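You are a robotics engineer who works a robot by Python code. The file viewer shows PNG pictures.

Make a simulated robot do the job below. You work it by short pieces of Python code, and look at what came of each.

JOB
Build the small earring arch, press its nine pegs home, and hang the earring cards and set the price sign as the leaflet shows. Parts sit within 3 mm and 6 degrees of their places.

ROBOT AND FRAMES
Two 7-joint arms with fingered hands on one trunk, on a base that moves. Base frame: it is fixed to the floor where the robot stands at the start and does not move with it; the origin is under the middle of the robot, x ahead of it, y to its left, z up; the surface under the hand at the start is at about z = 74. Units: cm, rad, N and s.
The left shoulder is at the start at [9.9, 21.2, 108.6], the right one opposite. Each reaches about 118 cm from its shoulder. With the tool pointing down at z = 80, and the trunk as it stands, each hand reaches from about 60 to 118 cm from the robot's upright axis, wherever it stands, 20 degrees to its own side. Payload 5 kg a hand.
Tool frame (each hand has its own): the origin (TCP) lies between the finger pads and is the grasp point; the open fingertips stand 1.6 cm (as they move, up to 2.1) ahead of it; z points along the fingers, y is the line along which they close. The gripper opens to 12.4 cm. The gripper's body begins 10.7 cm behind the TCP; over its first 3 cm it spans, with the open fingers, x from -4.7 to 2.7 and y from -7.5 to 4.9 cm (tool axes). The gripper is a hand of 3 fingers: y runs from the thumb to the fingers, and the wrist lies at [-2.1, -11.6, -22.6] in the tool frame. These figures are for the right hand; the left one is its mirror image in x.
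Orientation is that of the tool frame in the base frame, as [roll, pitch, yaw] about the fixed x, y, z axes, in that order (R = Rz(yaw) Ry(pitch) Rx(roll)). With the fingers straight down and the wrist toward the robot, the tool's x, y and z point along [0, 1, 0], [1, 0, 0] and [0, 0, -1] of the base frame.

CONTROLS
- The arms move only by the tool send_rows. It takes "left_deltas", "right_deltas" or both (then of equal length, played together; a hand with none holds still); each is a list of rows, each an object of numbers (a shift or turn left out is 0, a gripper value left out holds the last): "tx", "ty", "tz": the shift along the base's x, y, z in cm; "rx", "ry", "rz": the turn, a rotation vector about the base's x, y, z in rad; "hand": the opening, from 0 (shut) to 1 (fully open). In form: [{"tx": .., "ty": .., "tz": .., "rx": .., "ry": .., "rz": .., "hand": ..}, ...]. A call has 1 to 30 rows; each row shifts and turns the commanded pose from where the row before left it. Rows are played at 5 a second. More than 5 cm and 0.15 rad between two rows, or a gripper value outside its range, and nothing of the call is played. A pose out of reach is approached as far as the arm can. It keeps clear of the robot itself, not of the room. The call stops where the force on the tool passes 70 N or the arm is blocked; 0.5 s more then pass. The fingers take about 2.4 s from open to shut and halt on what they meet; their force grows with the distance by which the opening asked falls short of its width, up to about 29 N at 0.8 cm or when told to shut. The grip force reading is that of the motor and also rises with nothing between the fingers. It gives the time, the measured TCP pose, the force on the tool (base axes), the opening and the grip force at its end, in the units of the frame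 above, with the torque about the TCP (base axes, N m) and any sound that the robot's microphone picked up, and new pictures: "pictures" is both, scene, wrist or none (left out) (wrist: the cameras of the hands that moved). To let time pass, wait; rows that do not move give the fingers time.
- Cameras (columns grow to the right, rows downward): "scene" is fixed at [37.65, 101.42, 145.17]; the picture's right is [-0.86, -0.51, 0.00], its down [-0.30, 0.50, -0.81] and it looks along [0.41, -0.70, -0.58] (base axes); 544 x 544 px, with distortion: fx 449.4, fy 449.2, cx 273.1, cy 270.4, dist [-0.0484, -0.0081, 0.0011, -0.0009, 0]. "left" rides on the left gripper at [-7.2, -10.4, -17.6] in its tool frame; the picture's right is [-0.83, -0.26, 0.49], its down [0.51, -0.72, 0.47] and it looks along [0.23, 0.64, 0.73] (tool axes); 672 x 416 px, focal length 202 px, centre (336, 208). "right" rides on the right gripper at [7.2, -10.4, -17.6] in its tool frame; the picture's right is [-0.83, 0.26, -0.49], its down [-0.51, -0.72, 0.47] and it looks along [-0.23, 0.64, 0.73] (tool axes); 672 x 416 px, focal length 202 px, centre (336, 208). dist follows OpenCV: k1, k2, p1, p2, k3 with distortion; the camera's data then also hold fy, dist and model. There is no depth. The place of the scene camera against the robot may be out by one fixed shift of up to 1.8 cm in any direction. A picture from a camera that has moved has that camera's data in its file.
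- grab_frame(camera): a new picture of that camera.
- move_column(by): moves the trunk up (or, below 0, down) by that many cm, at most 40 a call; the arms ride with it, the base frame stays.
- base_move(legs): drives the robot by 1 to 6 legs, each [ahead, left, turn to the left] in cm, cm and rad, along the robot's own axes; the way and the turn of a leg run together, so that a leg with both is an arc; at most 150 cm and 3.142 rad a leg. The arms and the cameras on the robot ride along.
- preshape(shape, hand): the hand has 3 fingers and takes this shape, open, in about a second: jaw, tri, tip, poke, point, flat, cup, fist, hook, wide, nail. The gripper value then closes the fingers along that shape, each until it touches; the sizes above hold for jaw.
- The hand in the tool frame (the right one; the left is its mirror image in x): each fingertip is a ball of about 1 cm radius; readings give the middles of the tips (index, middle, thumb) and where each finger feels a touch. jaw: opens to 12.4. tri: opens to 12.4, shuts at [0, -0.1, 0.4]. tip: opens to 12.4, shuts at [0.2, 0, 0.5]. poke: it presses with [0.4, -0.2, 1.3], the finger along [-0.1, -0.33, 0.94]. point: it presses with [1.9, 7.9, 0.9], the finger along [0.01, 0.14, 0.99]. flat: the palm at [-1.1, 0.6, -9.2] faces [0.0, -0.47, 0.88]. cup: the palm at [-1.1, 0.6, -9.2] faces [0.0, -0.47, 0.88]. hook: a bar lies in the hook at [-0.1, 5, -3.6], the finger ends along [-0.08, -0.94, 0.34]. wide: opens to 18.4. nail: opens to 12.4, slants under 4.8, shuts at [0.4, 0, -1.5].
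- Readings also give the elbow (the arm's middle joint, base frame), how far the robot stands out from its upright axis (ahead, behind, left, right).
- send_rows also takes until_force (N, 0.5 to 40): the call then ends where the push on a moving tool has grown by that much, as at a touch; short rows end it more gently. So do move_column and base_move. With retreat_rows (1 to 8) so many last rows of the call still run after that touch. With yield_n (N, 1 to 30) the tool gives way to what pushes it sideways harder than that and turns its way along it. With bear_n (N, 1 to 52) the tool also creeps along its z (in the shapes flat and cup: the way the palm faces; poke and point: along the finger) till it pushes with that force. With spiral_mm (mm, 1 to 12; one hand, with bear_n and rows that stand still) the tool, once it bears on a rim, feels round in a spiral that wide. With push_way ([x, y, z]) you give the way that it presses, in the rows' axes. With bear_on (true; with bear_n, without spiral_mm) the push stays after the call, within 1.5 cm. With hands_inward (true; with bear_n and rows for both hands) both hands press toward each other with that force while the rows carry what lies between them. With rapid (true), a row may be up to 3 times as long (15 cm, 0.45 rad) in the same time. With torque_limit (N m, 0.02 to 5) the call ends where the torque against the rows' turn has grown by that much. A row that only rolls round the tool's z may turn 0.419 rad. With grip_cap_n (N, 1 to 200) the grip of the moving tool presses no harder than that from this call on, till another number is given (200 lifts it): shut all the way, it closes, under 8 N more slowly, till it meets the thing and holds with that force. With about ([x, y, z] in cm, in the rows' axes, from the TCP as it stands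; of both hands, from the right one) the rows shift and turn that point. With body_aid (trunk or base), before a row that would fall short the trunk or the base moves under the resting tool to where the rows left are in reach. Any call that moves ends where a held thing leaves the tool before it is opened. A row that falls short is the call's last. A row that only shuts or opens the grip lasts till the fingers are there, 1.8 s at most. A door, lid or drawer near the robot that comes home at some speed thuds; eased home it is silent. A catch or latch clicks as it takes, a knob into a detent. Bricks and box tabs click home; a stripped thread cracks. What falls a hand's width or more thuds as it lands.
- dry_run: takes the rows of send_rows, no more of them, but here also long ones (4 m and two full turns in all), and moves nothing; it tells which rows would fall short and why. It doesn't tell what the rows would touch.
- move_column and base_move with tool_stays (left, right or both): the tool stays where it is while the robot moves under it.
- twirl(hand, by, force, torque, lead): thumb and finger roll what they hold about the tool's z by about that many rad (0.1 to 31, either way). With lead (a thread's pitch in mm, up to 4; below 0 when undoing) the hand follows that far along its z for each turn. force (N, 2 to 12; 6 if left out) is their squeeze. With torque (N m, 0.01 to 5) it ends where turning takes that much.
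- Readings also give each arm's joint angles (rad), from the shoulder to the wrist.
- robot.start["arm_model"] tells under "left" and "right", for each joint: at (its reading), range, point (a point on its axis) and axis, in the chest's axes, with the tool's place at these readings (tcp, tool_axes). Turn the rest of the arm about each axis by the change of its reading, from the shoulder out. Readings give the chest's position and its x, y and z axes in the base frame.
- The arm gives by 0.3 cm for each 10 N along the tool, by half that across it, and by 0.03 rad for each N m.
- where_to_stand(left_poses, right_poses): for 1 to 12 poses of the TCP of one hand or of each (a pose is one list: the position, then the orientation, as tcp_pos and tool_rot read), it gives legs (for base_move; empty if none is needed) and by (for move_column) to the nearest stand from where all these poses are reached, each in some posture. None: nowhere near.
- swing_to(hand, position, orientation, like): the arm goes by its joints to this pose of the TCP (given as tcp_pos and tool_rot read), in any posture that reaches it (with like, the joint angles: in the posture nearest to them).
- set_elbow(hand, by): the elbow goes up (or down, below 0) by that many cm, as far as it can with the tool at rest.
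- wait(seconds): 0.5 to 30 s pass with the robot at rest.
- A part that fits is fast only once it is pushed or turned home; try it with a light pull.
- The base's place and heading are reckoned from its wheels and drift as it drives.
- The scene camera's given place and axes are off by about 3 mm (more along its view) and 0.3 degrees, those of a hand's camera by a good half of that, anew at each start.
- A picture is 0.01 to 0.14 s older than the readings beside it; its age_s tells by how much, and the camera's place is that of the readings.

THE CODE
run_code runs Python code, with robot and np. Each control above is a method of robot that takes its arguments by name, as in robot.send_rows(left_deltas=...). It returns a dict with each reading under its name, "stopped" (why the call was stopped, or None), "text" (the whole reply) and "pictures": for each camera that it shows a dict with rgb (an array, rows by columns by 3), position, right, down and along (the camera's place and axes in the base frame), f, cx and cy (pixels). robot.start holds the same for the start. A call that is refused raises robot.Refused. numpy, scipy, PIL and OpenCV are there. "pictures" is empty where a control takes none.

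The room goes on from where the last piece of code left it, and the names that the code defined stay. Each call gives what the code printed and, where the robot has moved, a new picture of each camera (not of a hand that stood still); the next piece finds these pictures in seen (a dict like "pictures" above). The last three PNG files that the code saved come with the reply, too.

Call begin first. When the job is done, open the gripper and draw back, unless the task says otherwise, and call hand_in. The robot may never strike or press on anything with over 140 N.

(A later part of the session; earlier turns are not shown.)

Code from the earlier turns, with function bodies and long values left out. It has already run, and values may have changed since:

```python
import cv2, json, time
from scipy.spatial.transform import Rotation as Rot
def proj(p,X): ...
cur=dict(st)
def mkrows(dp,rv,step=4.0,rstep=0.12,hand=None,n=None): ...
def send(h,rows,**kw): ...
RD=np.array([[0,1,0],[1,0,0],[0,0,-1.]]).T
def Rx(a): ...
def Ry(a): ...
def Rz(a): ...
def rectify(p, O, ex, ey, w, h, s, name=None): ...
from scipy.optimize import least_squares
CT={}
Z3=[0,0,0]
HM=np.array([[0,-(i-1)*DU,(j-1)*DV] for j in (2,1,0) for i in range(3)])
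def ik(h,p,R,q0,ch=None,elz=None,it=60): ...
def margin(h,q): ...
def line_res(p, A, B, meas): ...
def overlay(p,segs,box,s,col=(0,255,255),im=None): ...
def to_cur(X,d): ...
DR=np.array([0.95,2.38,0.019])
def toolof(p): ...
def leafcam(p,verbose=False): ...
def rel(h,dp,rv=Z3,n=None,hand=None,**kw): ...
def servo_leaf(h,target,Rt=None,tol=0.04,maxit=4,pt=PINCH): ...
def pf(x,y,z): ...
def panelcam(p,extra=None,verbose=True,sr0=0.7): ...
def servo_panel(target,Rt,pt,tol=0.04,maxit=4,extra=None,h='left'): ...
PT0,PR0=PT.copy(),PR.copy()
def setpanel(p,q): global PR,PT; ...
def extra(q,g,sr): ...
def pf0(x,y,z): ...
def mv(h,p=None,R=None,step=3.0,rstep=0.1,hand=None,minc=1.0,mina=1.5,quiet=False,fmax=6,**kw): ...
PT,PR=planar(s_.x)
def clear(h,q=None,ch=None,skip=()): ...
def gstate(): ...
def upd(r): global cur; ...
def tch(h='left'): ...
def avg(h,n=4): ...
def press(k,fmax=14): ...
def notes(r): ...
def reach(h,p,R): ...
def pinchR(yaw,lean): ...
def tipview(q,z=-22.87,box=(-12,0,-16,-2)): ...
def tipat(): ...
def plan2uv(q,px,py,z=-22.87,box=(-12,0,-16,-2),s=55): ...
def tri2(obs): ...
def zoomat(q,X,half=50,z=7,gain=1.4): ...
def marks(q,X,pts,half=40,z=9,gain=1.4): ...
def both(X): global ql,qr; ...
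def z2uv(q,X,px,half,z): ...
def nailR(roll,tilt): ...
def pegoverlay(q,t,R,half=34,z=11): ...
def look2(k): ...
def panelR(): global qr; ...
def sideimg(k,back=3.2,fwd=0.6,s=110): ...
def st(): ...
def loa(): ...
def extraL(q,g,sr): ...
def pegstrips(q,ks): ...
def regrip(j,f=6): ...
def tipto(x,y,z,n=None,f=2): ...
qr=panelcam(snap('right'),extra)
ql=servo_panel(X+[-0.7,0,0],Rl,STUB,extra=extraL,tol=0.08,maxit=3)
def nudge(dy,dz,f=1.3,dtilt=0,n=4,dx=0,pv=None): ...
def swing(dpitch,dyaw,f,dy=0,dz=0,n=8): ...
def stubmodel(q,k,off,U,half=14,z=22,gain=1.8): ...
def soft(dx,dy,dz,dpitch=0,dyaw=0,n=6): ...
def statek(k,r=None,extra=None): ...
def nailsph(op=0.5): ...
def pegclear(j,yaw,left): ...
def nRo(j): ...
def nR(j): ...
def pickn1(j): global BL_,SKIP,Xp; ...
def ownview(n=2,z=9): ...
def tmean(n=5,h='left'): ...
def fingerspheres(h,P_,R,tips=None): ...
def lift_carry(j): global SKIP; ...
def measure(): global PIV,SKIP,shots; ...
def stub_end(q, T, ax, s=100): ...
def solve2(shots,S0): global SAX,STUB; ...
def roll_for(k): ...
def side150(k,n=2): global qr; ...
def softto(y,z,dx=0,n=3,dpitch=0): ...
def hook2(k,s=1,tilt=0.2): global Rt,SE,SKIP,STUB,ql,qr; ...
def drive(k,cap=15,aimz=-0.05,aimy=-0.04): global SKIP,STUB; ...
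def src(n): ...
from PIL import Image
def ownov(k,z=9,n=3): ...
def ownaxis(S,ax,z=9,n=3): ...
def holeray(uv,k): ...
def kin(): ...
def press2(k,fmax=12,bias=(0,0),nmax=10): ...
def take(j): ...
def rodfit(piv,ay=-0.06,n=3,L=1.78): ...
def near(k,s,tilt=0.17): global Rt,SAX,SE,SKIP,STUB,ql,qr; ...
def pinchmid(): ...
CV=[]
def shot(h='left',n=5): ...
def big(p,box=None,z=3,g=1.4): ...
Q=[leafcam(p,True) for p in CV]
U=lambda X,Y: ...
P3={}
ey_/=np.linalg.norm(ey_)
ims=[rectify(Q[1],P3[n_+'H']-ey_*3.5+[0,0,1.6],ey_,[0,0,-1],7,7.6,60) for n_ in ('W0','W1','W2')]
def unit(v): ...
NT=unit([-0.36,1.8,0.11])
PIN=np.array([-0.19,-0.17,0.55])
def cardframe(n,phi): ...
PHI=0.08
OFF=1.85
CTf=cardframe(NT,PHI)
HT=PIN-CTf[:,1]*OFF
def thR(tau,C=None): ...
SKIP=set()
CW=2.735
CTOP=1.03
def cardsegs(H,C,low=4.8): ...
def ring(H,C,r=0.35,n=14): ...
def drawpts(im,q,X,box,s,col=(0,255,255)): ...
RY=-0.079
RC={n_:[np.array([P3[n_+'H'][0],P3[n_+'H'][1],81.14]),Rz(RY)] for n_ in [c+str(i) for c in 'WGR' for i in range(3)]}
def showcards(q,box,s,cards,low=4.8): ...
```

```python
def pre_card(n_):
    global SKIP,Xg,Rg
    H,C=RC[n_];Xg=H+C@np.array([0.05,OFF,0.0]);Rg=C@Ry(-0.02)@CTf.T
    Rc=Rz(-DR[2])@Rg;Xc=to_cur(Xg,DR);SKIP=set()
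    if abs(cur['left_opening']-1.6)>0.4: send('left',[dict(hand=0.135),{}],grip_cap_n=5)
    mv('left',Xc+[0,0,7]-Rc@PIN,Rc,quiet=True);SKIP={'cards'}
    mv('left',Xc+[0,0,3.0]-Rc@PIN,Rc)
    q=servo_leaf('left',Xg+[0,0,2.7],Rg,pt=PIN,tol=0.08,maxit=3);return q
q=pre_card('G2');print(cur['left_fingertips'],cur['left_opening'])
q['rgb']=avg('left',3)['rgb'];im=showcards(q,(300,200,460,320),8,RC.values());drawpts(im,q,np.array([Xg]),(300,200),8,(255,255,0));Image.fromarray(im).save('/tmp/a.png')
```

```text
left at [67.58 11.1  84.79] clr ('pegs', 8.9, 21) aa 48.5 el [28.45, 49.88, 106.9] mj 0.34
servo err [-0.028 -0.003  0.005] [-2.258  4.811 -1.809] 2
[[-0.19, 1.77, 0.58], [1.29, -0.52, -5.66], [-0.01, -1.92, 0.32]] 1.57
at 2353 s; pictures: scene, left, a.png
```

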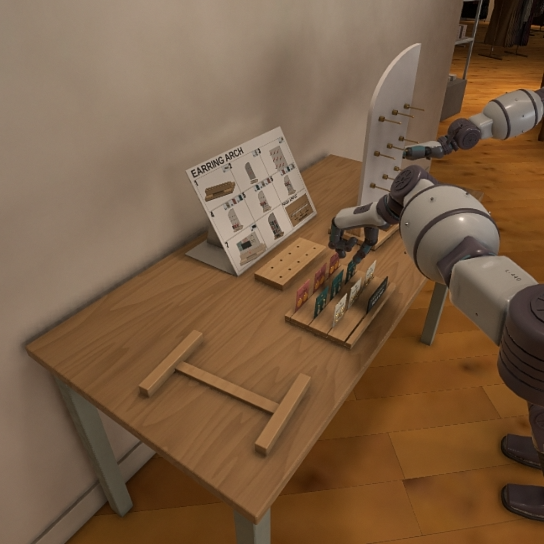

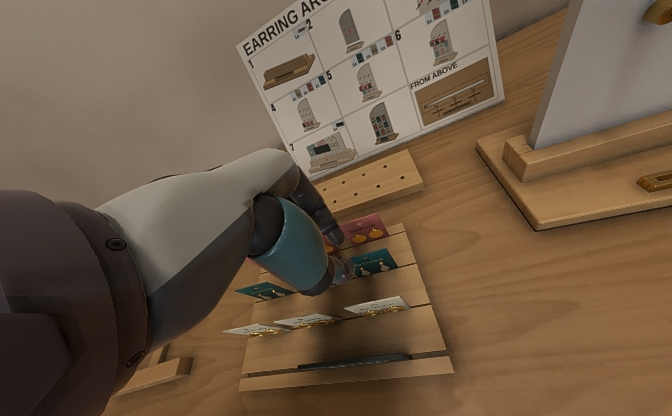

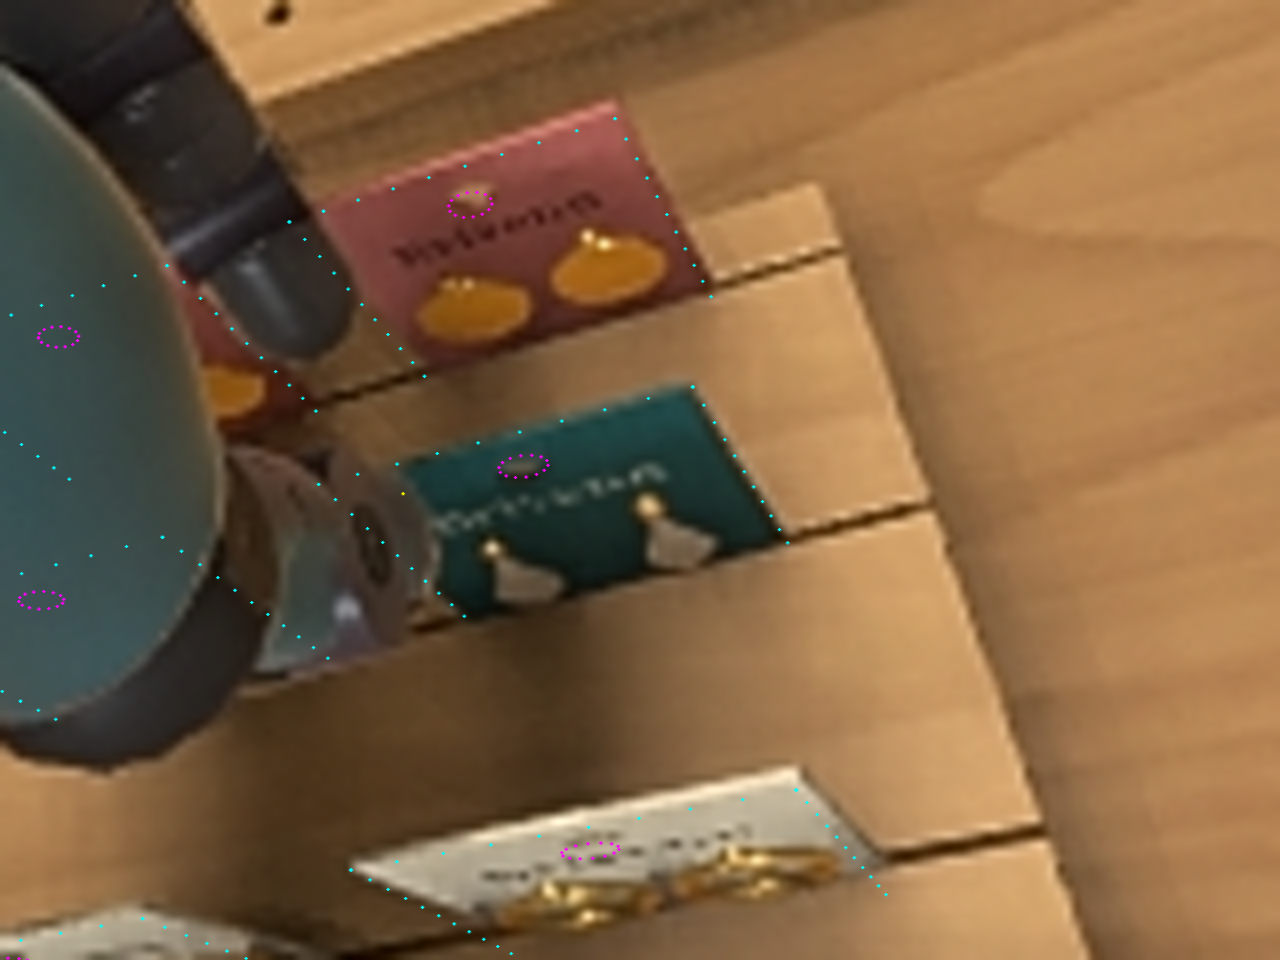

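```python
CV.append(None);Q.append(q)
r=rel('left',[0,0,-2.6],n=8,until_force=1.5);print(r['stopped'])
q=servo_leaf('left',Xg,Rg,pt=PIN,tol=0.06,maxit=3)
box=(310,205,410,305);q['rgb']=avg('left',3)['rgb'];a=showcards(q,box,7,[RC['G2']])
r=send('left',[dict(hand=0),{},{},{},{}],grip_cap_n=6);notes(r);tmean(2);print(cur['left_wrist_force'],cur['left_moment'])
q=leafcam(shot());b=showcards(q,box,7,[RC['G2']])
Image.fromarray(np.hstack([a,b])).save('/tmp/a.png')
```

```text
None
servo err [-0.005  0.024 -0.006] [ 2.486 -1.91  -1.504] 1
2359 [[-0.18, -0.06, 0.51], [-0.22, -0.22, 0.39]] 2 0.01 6.6 [-0.37, 0.62, 0.6] [-0.05, -1.01, 0.44]
[-0.1, 0.1, 0.4] [-0.01, -0.01, 0.0]
at 2360 s; pictures: scene, left, a.png
```

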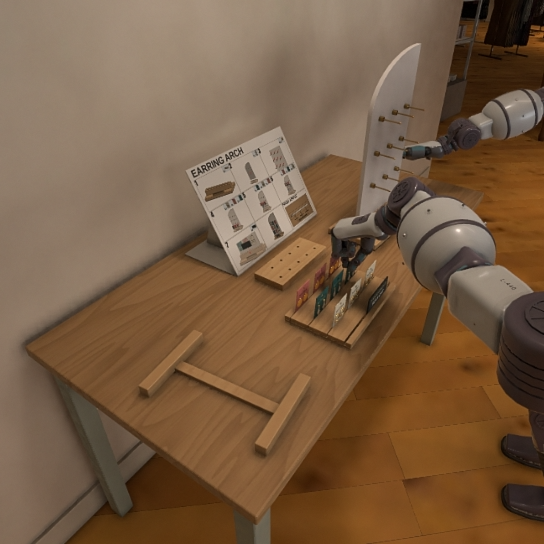

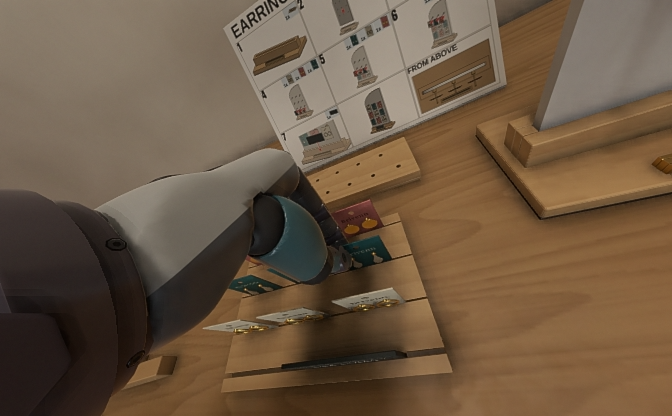

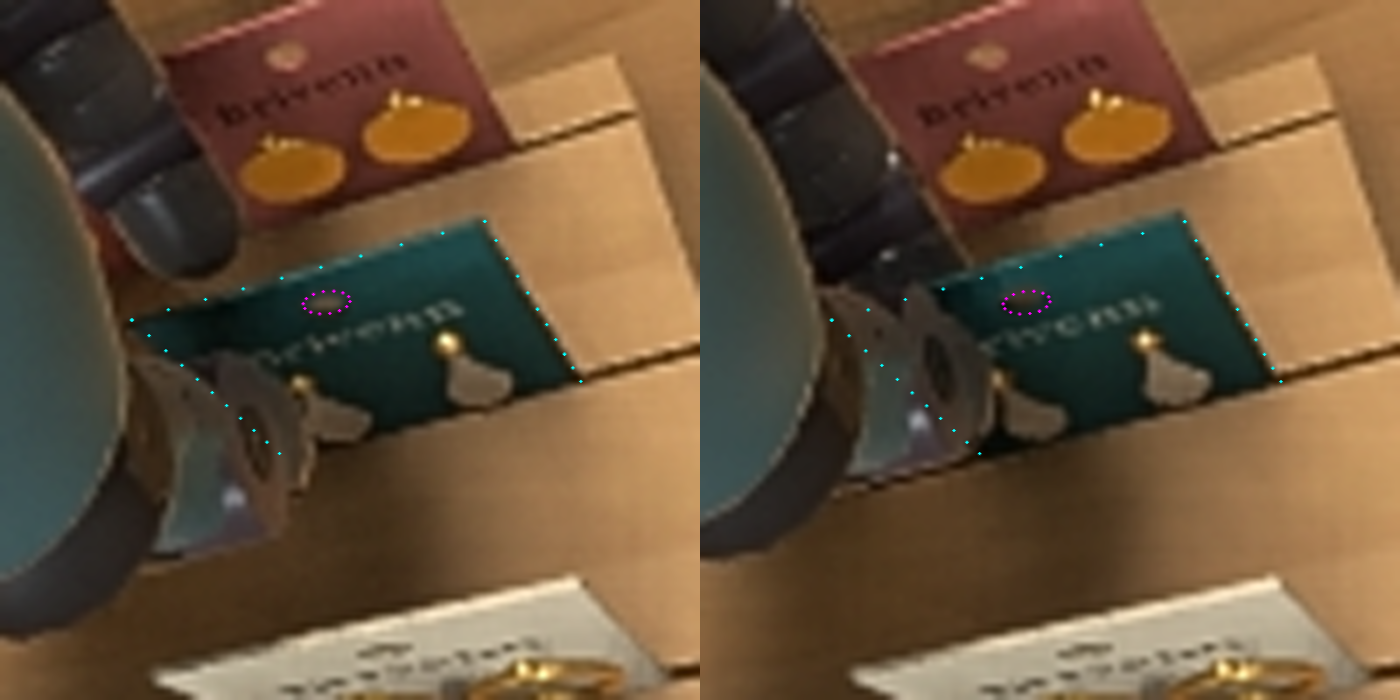

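```python
t,R=toolof(q);H,C=RC['G2'];HTc=R.T@(H-t);CTc=R.T@C;print(HTc,HT)
def toolcam(p):
    # the picture with its camera given in the tool frame
    q=dict(p);c,M=CT[p['h']];q['position']=np.array(c);q['right'],q['down'],q['along']=M;return q
def inhand(H,C,z=7,box=(310,205,420,305),p=None):
    q=toolcam(p or shot(n=3));return showcards(q,box,z,[(H,C)],low=6.3)
r=rel('left',[0,0,2.2],n=8,until_force=2);print(r['stopped'],cur['left_wrist_force']);a=inhand(HTc,CTc)
r=rel('left',[0,0,7],n=8);notes(r);tmean(2);b=inhand(HTc,CTc)
Image.fromarray(np.hstack([a,b])).save('/tmp/a.png')
```

```text
[-1.96  -0.596  0.702] [-1.997 -0.54   0.698]
None [-0.8, 0.5, -0.7]
2365 [[-0.16, -0.15, 0.5], [-0.24, -0.2, 0.4]] 2 0.01 5.7 [-0.37, 0.62, 0.6] [-0.05, -1.01, 0.44]
at 2366 s; pictures: scene, left, a.png
```

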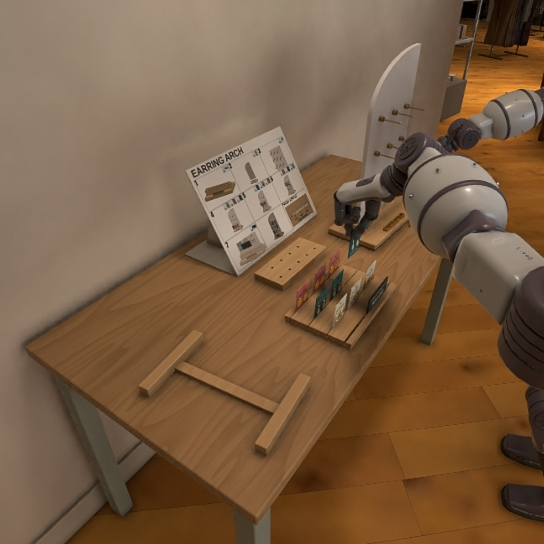

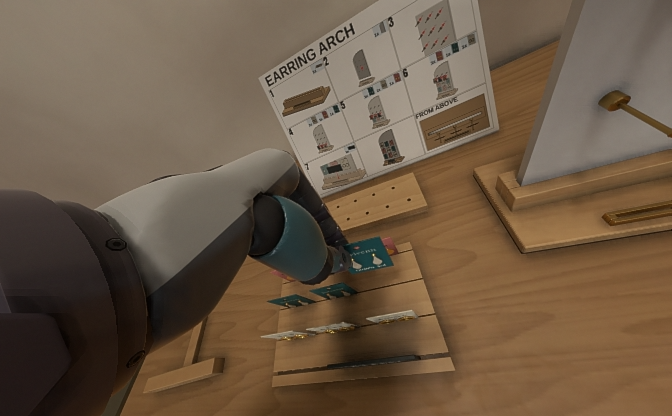

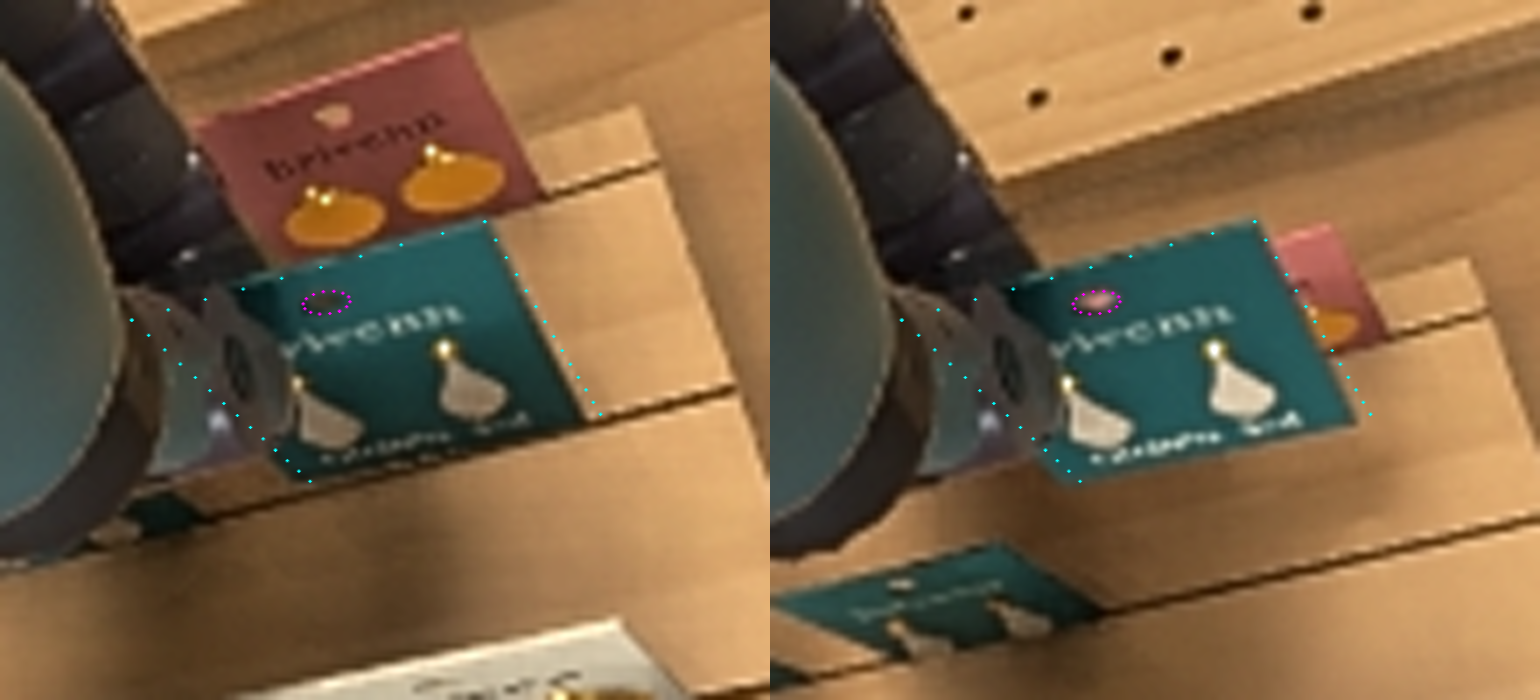

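```python
TAU=0.38;k=6;SKIP=set();Rt=thR(TAU,CTc)
def cpos(k,x,y=0,z=0): return pf0(*(HM[k]+[x,y,z]-Rt@HTc))
mv('left',pf0(-11,22,-5),PR0@Rt,step=2.5,rstep=0.06,quiet=True)
SKIP={'peg%d'%i for i in range(9)}
mv('left',cpos(k,-10),PR0@Rt,step=2)
def views(k,zl=7,zr=7,n=3):
    global ql,qr
    p=shot('left',n);ql=panelcam(p,extra,verbose=False);setpanel(p,ql);qr=panelcam(avg('right',n),extra,verbose=False);t,R=toolof(ql);H=t+R@HTc;C=R@CTc;out=[]
    for q,z,ctr in ((ql,zl,(H+HM[k]+[-6,0,0])/2),(qr,zr,(H+HM[k]+[-6,0,0])/2)):
        u,v=proj(q,ctr)[0].astype(int);w=350//z;box=(max(u-w,0),max(v-w,0),max(u-w,0)+2*w,max(v-w,0)+2*w)
        im=showcards(q,box,z,[(H,C)],low=6.3);drawpts(im,q,ring(HM[k]+[-5.8,0,0],np.eye(3),0.25,8),box,z,(255,255,0));out.append(cv2.copyMakeBorder(im,0,2*w*z-im.shape[0],0,0,cv2.BORDER_CONSTANT))
    print('hole',(H-HM[k]).round(2),ql['used'],qr['used']);return np.hstack(out)
Image.fromarray(views(k)).save('/tmp/a.png')
```

```text
left at [ 63.17 -14.04  90.8 ] clr ('panel', 7.1, 25) aa 27.5 el [44.14, 34.82, 102.69] mj 0.15
hole [-10.03   0.11   0.01] [0, 3, 4, 5, 6, 7, 8, 'L7', 'R10'] [5, 7, 8, 'L11', 'R10']
at 2370 s; pictures: scene, left, a.png
```

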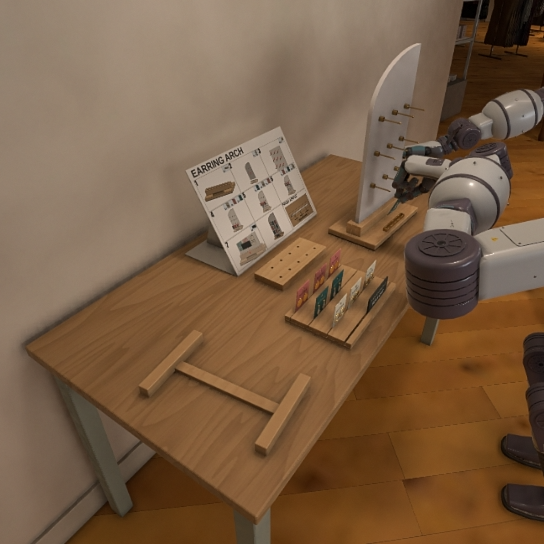

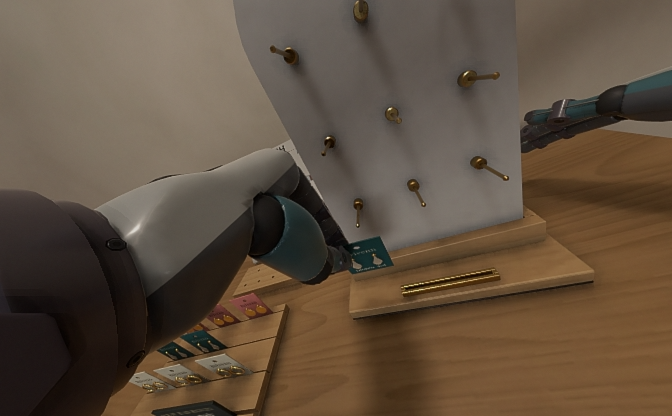

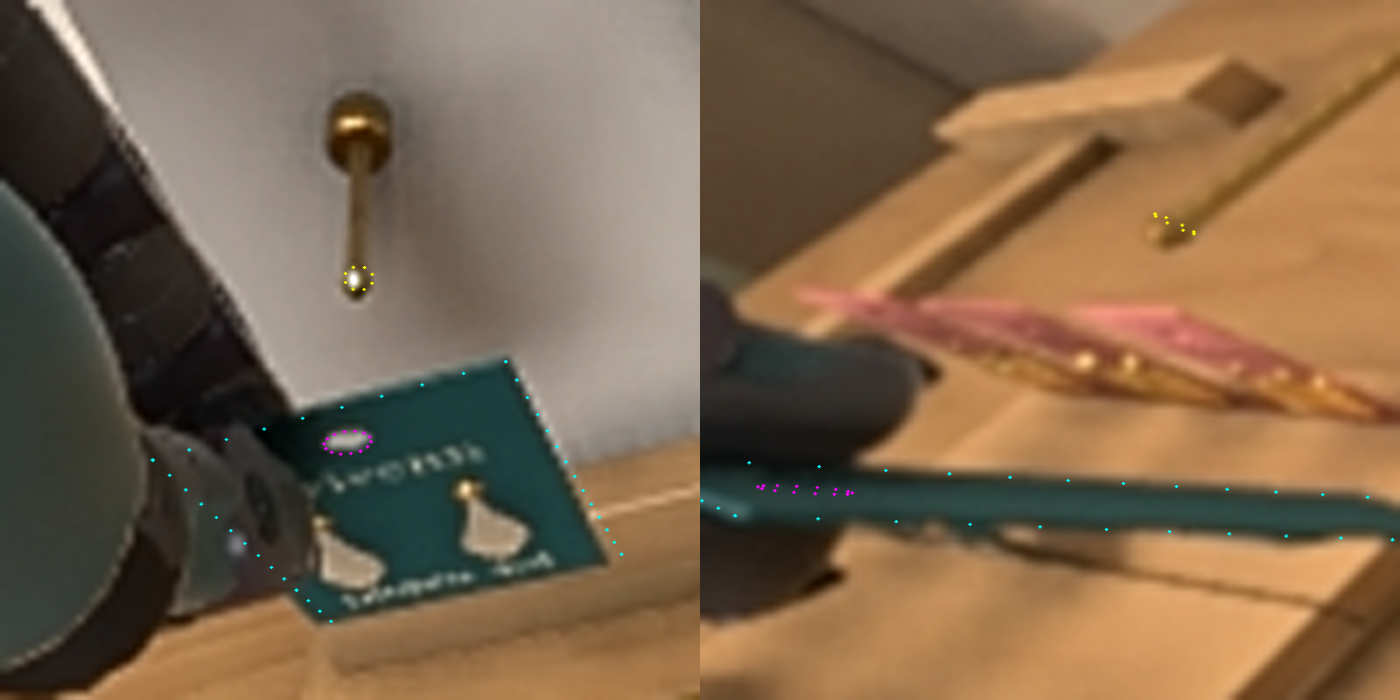

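```python
TIP={i:np.zeros(3) for i in range(9)};TIP[6]=np.array([0,0.0,-0.1])
Rt=thR(0.27,CTc);SKIP={'peg%d'%i for i in range(9)}
mv('left',pf(*(HM[k]+TIP[k]+[-7.2,0,0]-Rt@HTc)),PR@Rt,step=1.2,rstep=0.04)
ql=servo_panel(HM[k]+TIP[k]+[-6.6,0,0],Rt,HTc,extra=extra,tol=0.05,maxit=4)
Image.fromarray(views(k,10,10)).save('/tmp/a.png')
t,R=toolof(ql);im=rectify(qr,np.array([-14,HM[k][1]+2,HM[k][2]+13]),[1,0,0],[0,0,-1],16,21,40);im=np.clip(im*1.5,0,255).astype(np.uint8)
for x in range(-14,3): cv2.line(im,((x+14)*40,0),((x+14)*40,15 if x else 840),(0,255,255),1)
Image.fromarray(im).save('/tmp/b.png')
```

```text
left at [ 65.87 -14.45  90.83] clr ('panel', 3.4, 25) aa 26.0 el [44.88, 34.07, 103.49] mj 0.26
servo err [ 0.    -0.053 -0.039] [1.9 1.  0.2] 3 sd [0.043 0.023 0.02 ]
hole [-6.6   0.06 -0.07] [0, 3, 4, 5, 7, 8, 'L7', 'R10'] [5, 7, 8, 'L11', 'R10']
at 2375 s; pictures: scene, left, a.png, b.png
```

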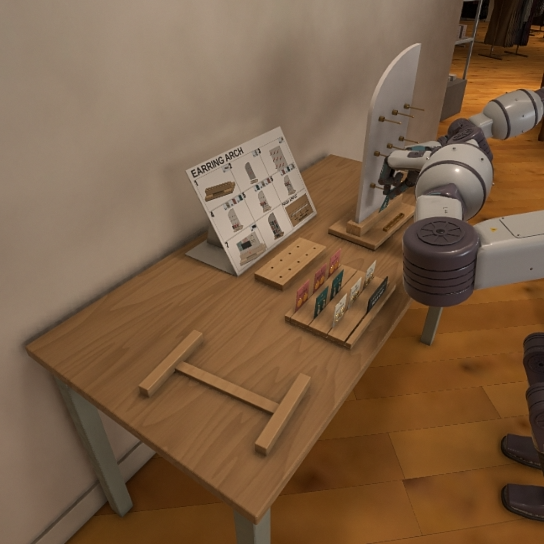

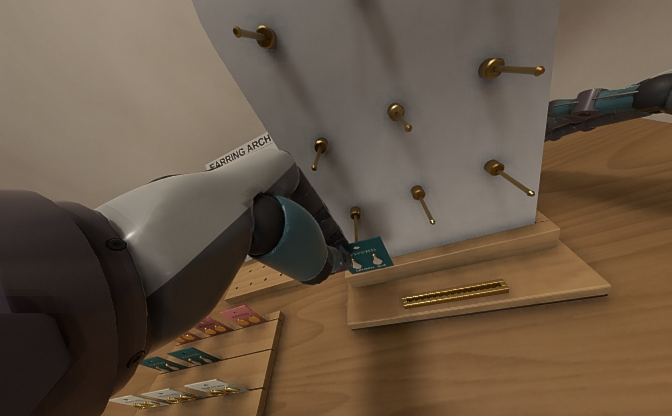

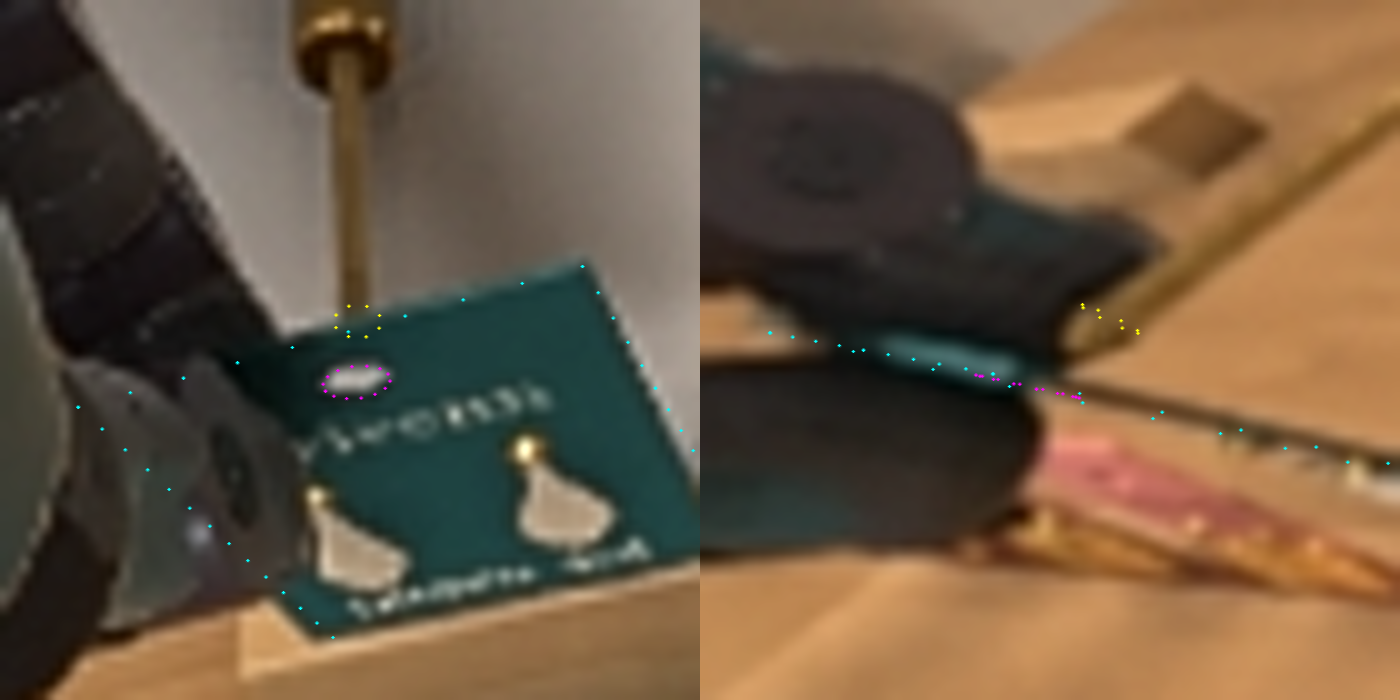

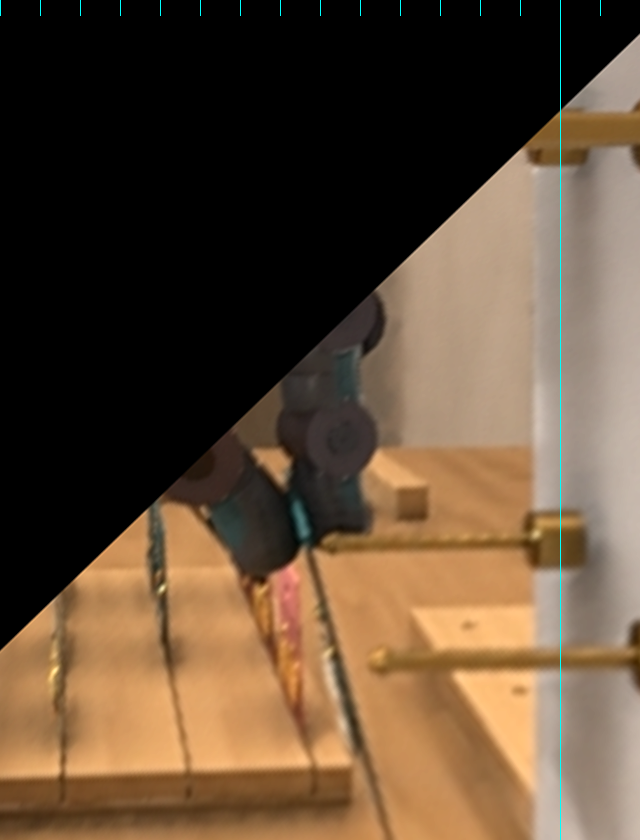

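```python
t,R=toolof(ql);rayt=unit(HTc-CT['left'][0]);print(R@rayt,qr['position']-HM[k])
HTc=HTc+rayt*0.05/(rayt@CTc[:,0]);print(HTc)
def adv(k,x,y=0,z=0,n=None,f=1.5):
    t,R=toolof(ql);d=HM[k]+TIP[k]*min(1,-x/5.9)+[x,y,z]-(t+R@HTc)
    r=send('left',mkrows(PR@d,Z3,n=n or max(3,int(np.linalg.norm(d)/0.12))),until_force=f);notes(r);return r
r=adv(k,-6.3);a=views(k,10,10);print(((PT-PT0)@PR0).round(2))
r=adv(k,-5.75);b=views(k,10,10);print(((PT-PT0)@PR0).round(2),cur['left_wrist_force'])
Image.fromarray(np.vstack([a[150:550],b[150:550]])).save('/tmp/a.png')
```

```text
[ 0.678  0.26  -0.688] [ -9.653 -33.559   9.142]
[-1.933 -0.547  0.793]
hole [-6.38 -0.09 -0.17] [0, 3, 4, 5, 7, 8, 'L7', 'R10'] [5, 7, 8, 'L11', 'R6']
[ 0.29 -0.03  0.09]
hole [-5.71  0.02 -0.16] [0, 3, 4, 5, 7, 8, 'L7', 'R10'] [5, 7, 8, 'L13', 'R10']
[ 0.02  0.01 -0.01] [1.0, -0.2, -0.4]
at 2379 s; pictures: scene, left, a.png
```

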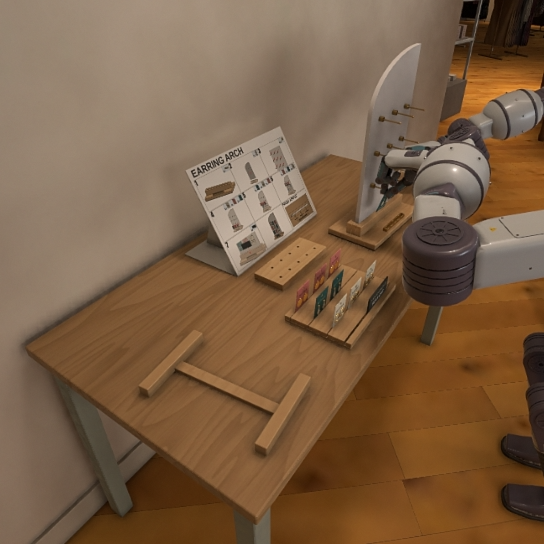

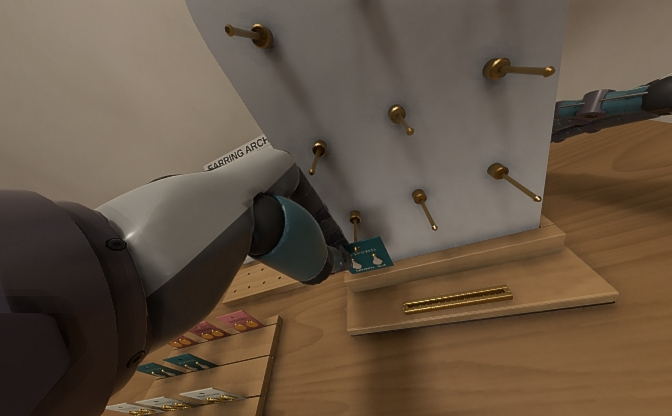

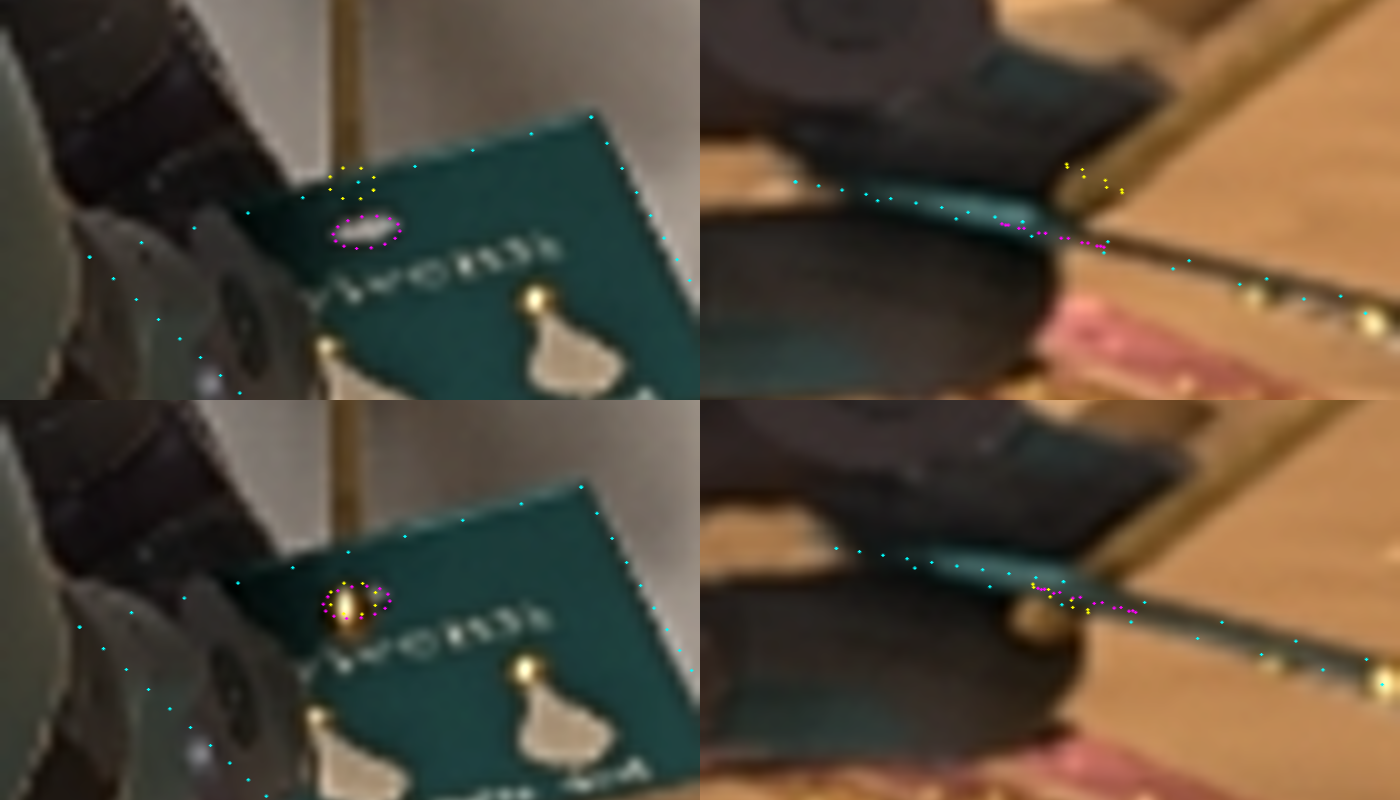

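```python
TIP[6]=np.array([0,0.08,-0.12]);ims=[]
for x in (-4.6,-3.5):
    r=adv(k,x,n=7);ims.append(views(k,10,10)[150:550]);print(r['stopped'],((PT-PT0)@PR0).round(2),cur['left_wrist_force'],tch())
Image.fromarray(np.vstack(ims)).save('/tmp/a.png')
```

```text
hole [-4.56  0.07 -0.09] [0, 4, 5, 7, 8, 'L6', 'R10'] [5, 7, 8, 'L14', 'R10']
None [ 0.13 -0.02  0.01] [0.1, 0.3, -0.9] [[-0.23, 0.0, 0.36], None, [-0.21, -0.13, 0.42]]
hole [-3.53  0.03 -0.06] [0, 4, 5, 7, 8, 'L6', 'R11'] [5, 7, 8, 'L12', 'R7']
None [ 0.22 -0.02  0.05] [0.7, -0.9, -0.6] [[-0.25, -0.01, 0.4], None, [-0.2, -0.06, 0.39]]
at 2383 s; pictures: scene, left, a.png
```

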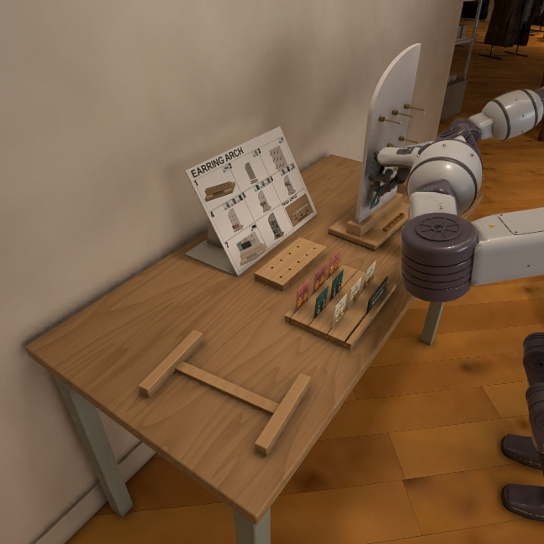

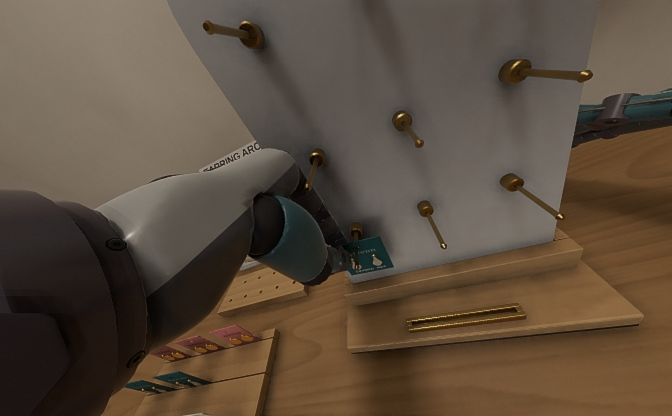

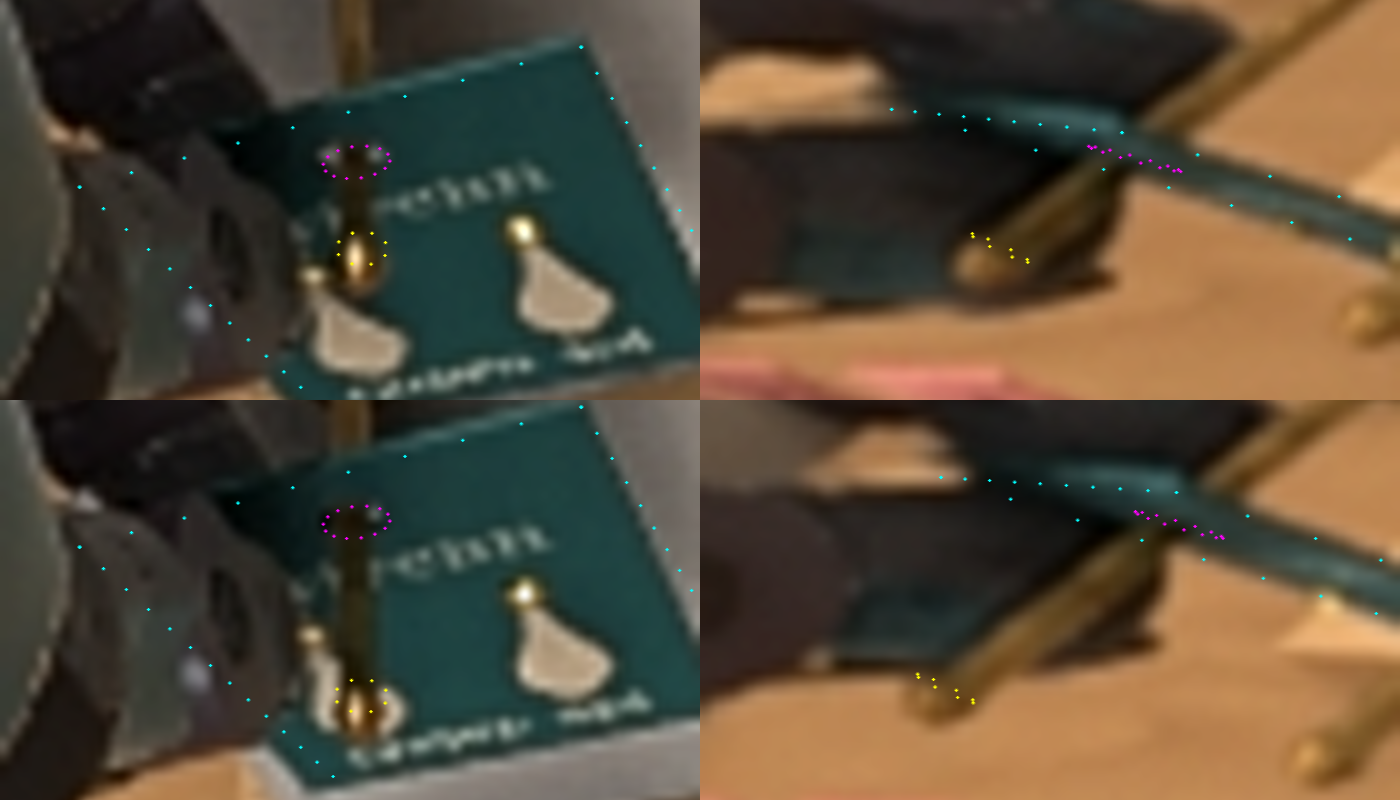

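```python
def letgo(k):
    r=send('left',[dict(hand=0.01),{}],grip_cap_n=2);notes(r)
    r=send('left',[dict(hand=h_) for h_ in (0.02,0.035,0.05,0.065,0.075)]+[{},{}]);notes(r);r=upd(robot.wait(seconds=1));notes(r)
    print('open',cur['left_opening'],cur['left_fingertips'],tch(),cur['left_wrist_force']);a=views(k,10,10)[150:550]
    r=send('left',mkrows(PR@np.array([0.05,0.25,2.5]),Z3,n=10),until_force=1.5);notes(r);print(r['stopped'],tch())
    if r['stopped']: return a
    r=rel('left',PR@np.array([-6.5,0,0.5]),n=8);notes(r);return a
a=letgo(k)
def hung(k,x=-3.36): return (HM[k]+TIP[k]*0.57+[x,0,-0.16],np.eye(3))
p=shot();ql=panelcam(p,extra,verbose=False);qr=panelcam(avg('right',4),extra,verbose=False)
def cardview(q,k,z=8,w=40,dz=-2):
    u,v=proj(q,hung(k)[0]+[0,0,dz])[0].astype(int);box=(max(u-w,0),max(v-w,0),max(u-w,0)+2*w,max(v-w,0)+2*w);im=showcards(q,box,z,[hung(k)],low=6.3)
    return cv2.copyMakeBorder(im,0,2*w*z-im.shape[0],0,2*w*z-im.shape[1],cv2.BORDER_CONSTANT)
Image.fromarray(a).save('/tmp/a.png');Image.fromarray(np.hstack([cardview(ql,k),cardview(qr,k)])).save('/tmp/b.png')
```

```text
open 0.72 [[-0.28, 1.4, 0.66], [1.33, -0.38, -5.8], [0.05, -1.47, 0.41]] None [-0.3, 0.7, -0.6]
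hole [-3.53  0.03 -0.06] [0, 4, 5, 7, 8, 'L6', 'R11'] [5, 7, 8, 'L12', 'R7']
None None
at 2393 s; pictures: scene, left, a.png, b.png
```

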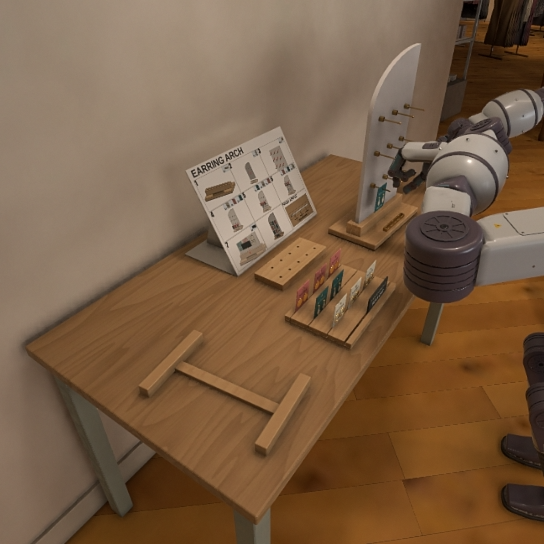

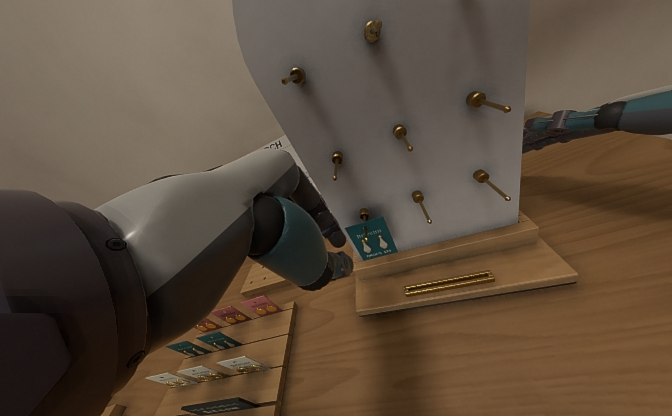

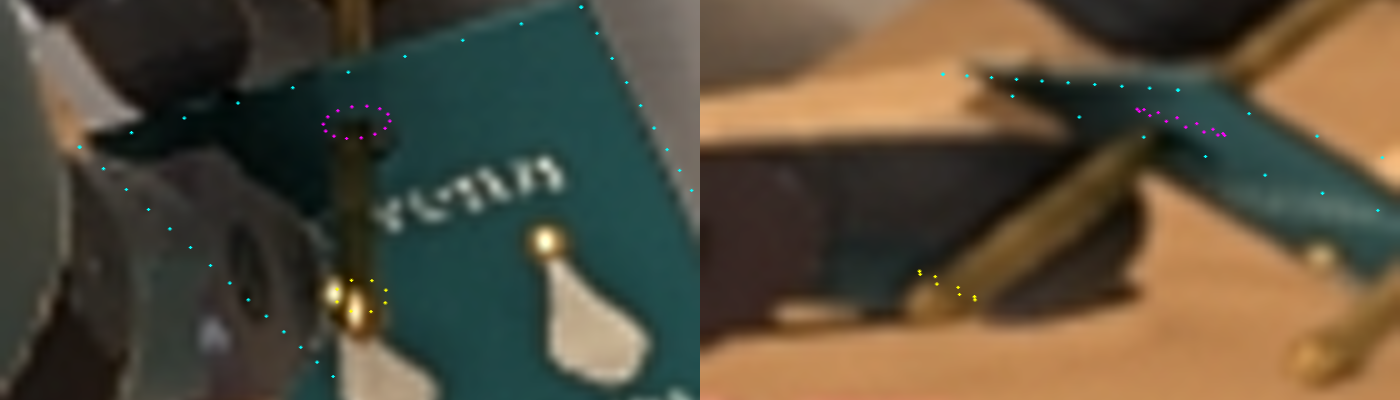

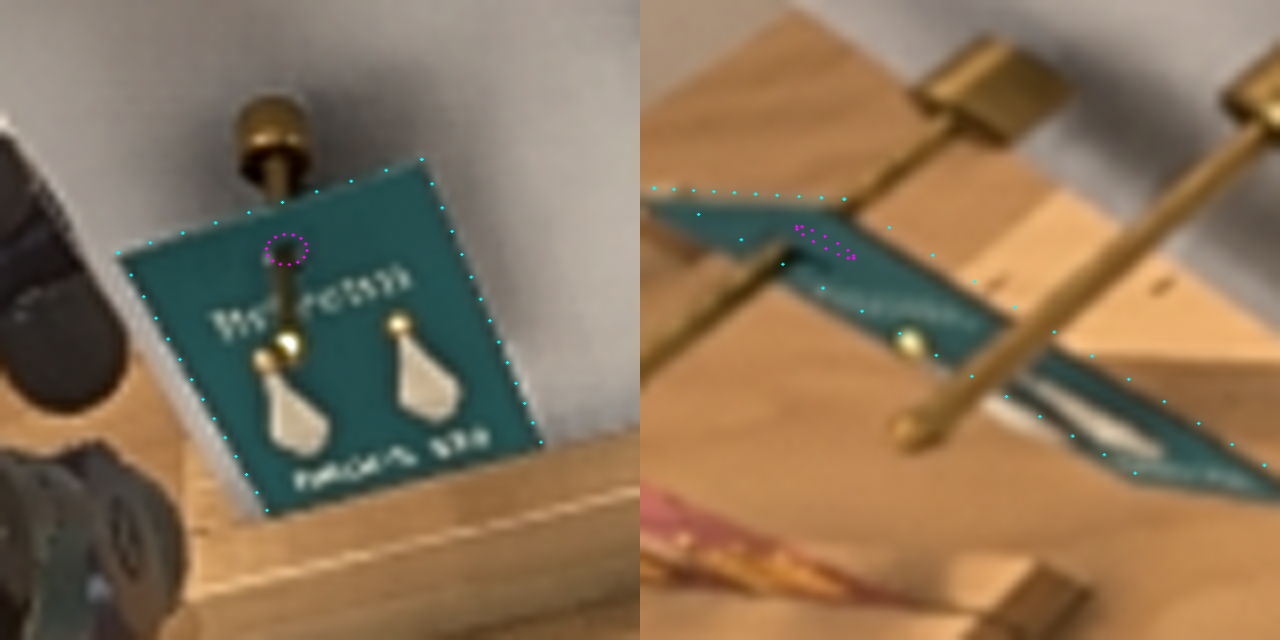

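```python
from scipy.ndimage import map_coordinates, gaussian_filter1d
CT2=0.04
def cedges(H,C,cam,low=6.3):
    P=lambda y,z,x=0:H+C@np.array([x,y,z]);out=[]
    for a,b,o in (((CW,CTOP),(-CW,CTOP),(0,0,1.)),((CW,CTOP),(CW,-low),(0,1.,0)),((-CW,CTOP),(-CW,-low),(0,-1.,0)),((CW,-low),(-CW,-low),(0,0,-1.))):
        v=C.T@(cam-(P(*a)+P(*b))/2);x=-np.sign(v[0])*CT2 if v@np.array(o)>0 else np.sign(v[0])*CT2
        out.append((P(*a,x),P(*b,x)))
    return out
def cedge_meas(q,A,B,n=10,sr=2.5,ming=4):
    f=q['rgb'].astype(np.float32);out=[];ss=np.arange(-sr-2,sr+2.01,0.1)
    for t in 0.08+0.84*(np.arange(n)+.5)/n:
        X=A+(B-A)*t;uv,uv2=proj(q,[X,X+(B-A)*0.01]);d=unit(uv2-uv);nn=np.array([-d[1],d[0]])
        if not(6<uv[0]<665 and 6<uv[1]<409): continue
        pr=np.stack([np.mean([map_coordinates(f[...,c],[uv[1]+nn[1]*ss+d[1]*k_,uv[0]+nn[0]*ss+d[0]*k_],order=1) for k_ in np.arange(-1.5,1.6,0.5)],0) for c in range(3)],1)
        a=np.linalg.norm(gaussian_filter1d(pr,6,axis=0,order=1)*10,axis=1);a=np.where(np.abs(ss)<=sr,a,-1);i=a.argmax()
        if a[i]<ming or abs(ss[i])>sr-0.15: continue
        out.append((t,*(uv+nn*ss[i]),a[i]))
    return out
def cardfit(qs,H,C,sp=(1,0.08,0.05),sr_=(0.15,0.15,0.15),srs=(4,2,1.5),use=None,low=6.3,Hp=None):
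    H0,C0=np.array(H,float),C;d=np.zeros(6)
    mk=lambda d:(H0+d[:3],C0@Rot.from_rotvec(d[3:]).as_matrix())
    for sr in srs:
        H,C=mk(d);ms=[[cedge_meas(q,A,B,sr=sr) if (use is None or j in use[i]) else [] for j,(A,B) in enumerate(cedges(H,C,q['position'],low))] for i,q in enumerate(qs)]
        def f(d):
            H,C=mk(d);o=[d/np.array([*sp,*sr_])]
            for q,m in zip(qs,ms):
                for (A,B),mm in zip(cedges(H,C,q['position'],low),m): o.append(line_res(q,A,B,mm)/0.4)
            return np.concatenate(o)
        s_=least_squares(f,d,loss='cauchy',x_scale='jac');d=s_.x
    r=s_.fun[6:];cardfit.info=(len(r),int((np.abs(r)<1.2).sum()));return (*mk(d),d)
def meas_hung(k,qs,x0=-3.4,z=8):
    H,C,d=cardfit(qs,*hung(k,x0));ctr=H+C@np.array([0,0,-2.65])
    print('card',k,'hole',(H-HM[k]).round(2),'centre',(ctr-HM[k]).round(2),'roll/pitch/yaw deg',np.degrees(d[3:]).round(1),cardfit.info);ims=[]
    for q in qs:
        w=320//z;u,v=proj(q,ctr)[0].astype(int);box=(max(u-w,0),max(v-w,0),max(u-w,0)+2*w,max(v-w,0)+2*w);im=big(q,box,z);overlay(q,cedges(H,C,q['position']),box,z,im=im)
        ims.append(cv2.copyMakeBorder(im,0,2*w*z-im.shape[0],0,2*w*z-im.shape[1],cv2.BORDER_CONSTANT))
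    return np.hstack(ims)
Image.fromarray(meas_hung(6,[ql,qr],-3.5)).save('/tmp/a.png');meas_hung(6,[qr],-3.5);meas_hung(6,[ql],-3.5);print(ql['used'],qr['used'])
```

```text
card 6 hole [-3.55  0.01 -0.23] centre [-3.53  0.01 -2.88] roll/pitch/yaw deg [ 0.  -0.5  0.7] (76, 71)
card 6 hole [-3.56  0.02 -0.23] centre [-3.53  0.01 -2.88] roll/pitch/yaw deg [-0.2 -0.7  0.7] (36, 35)
card 6 hole [-3.47  0.03 -0.22] centre [-3.5   0.02 -2.87] roll/pitch/yaw deg [-0.3  0.6  0.7] (40, 38)
[0, 1, 3, 4, 5, 6, 7, 8, 'L7', 'R11'] [5, 7, 8, 'L12', 'R7']
at 2393 s; pictures: a.png
```

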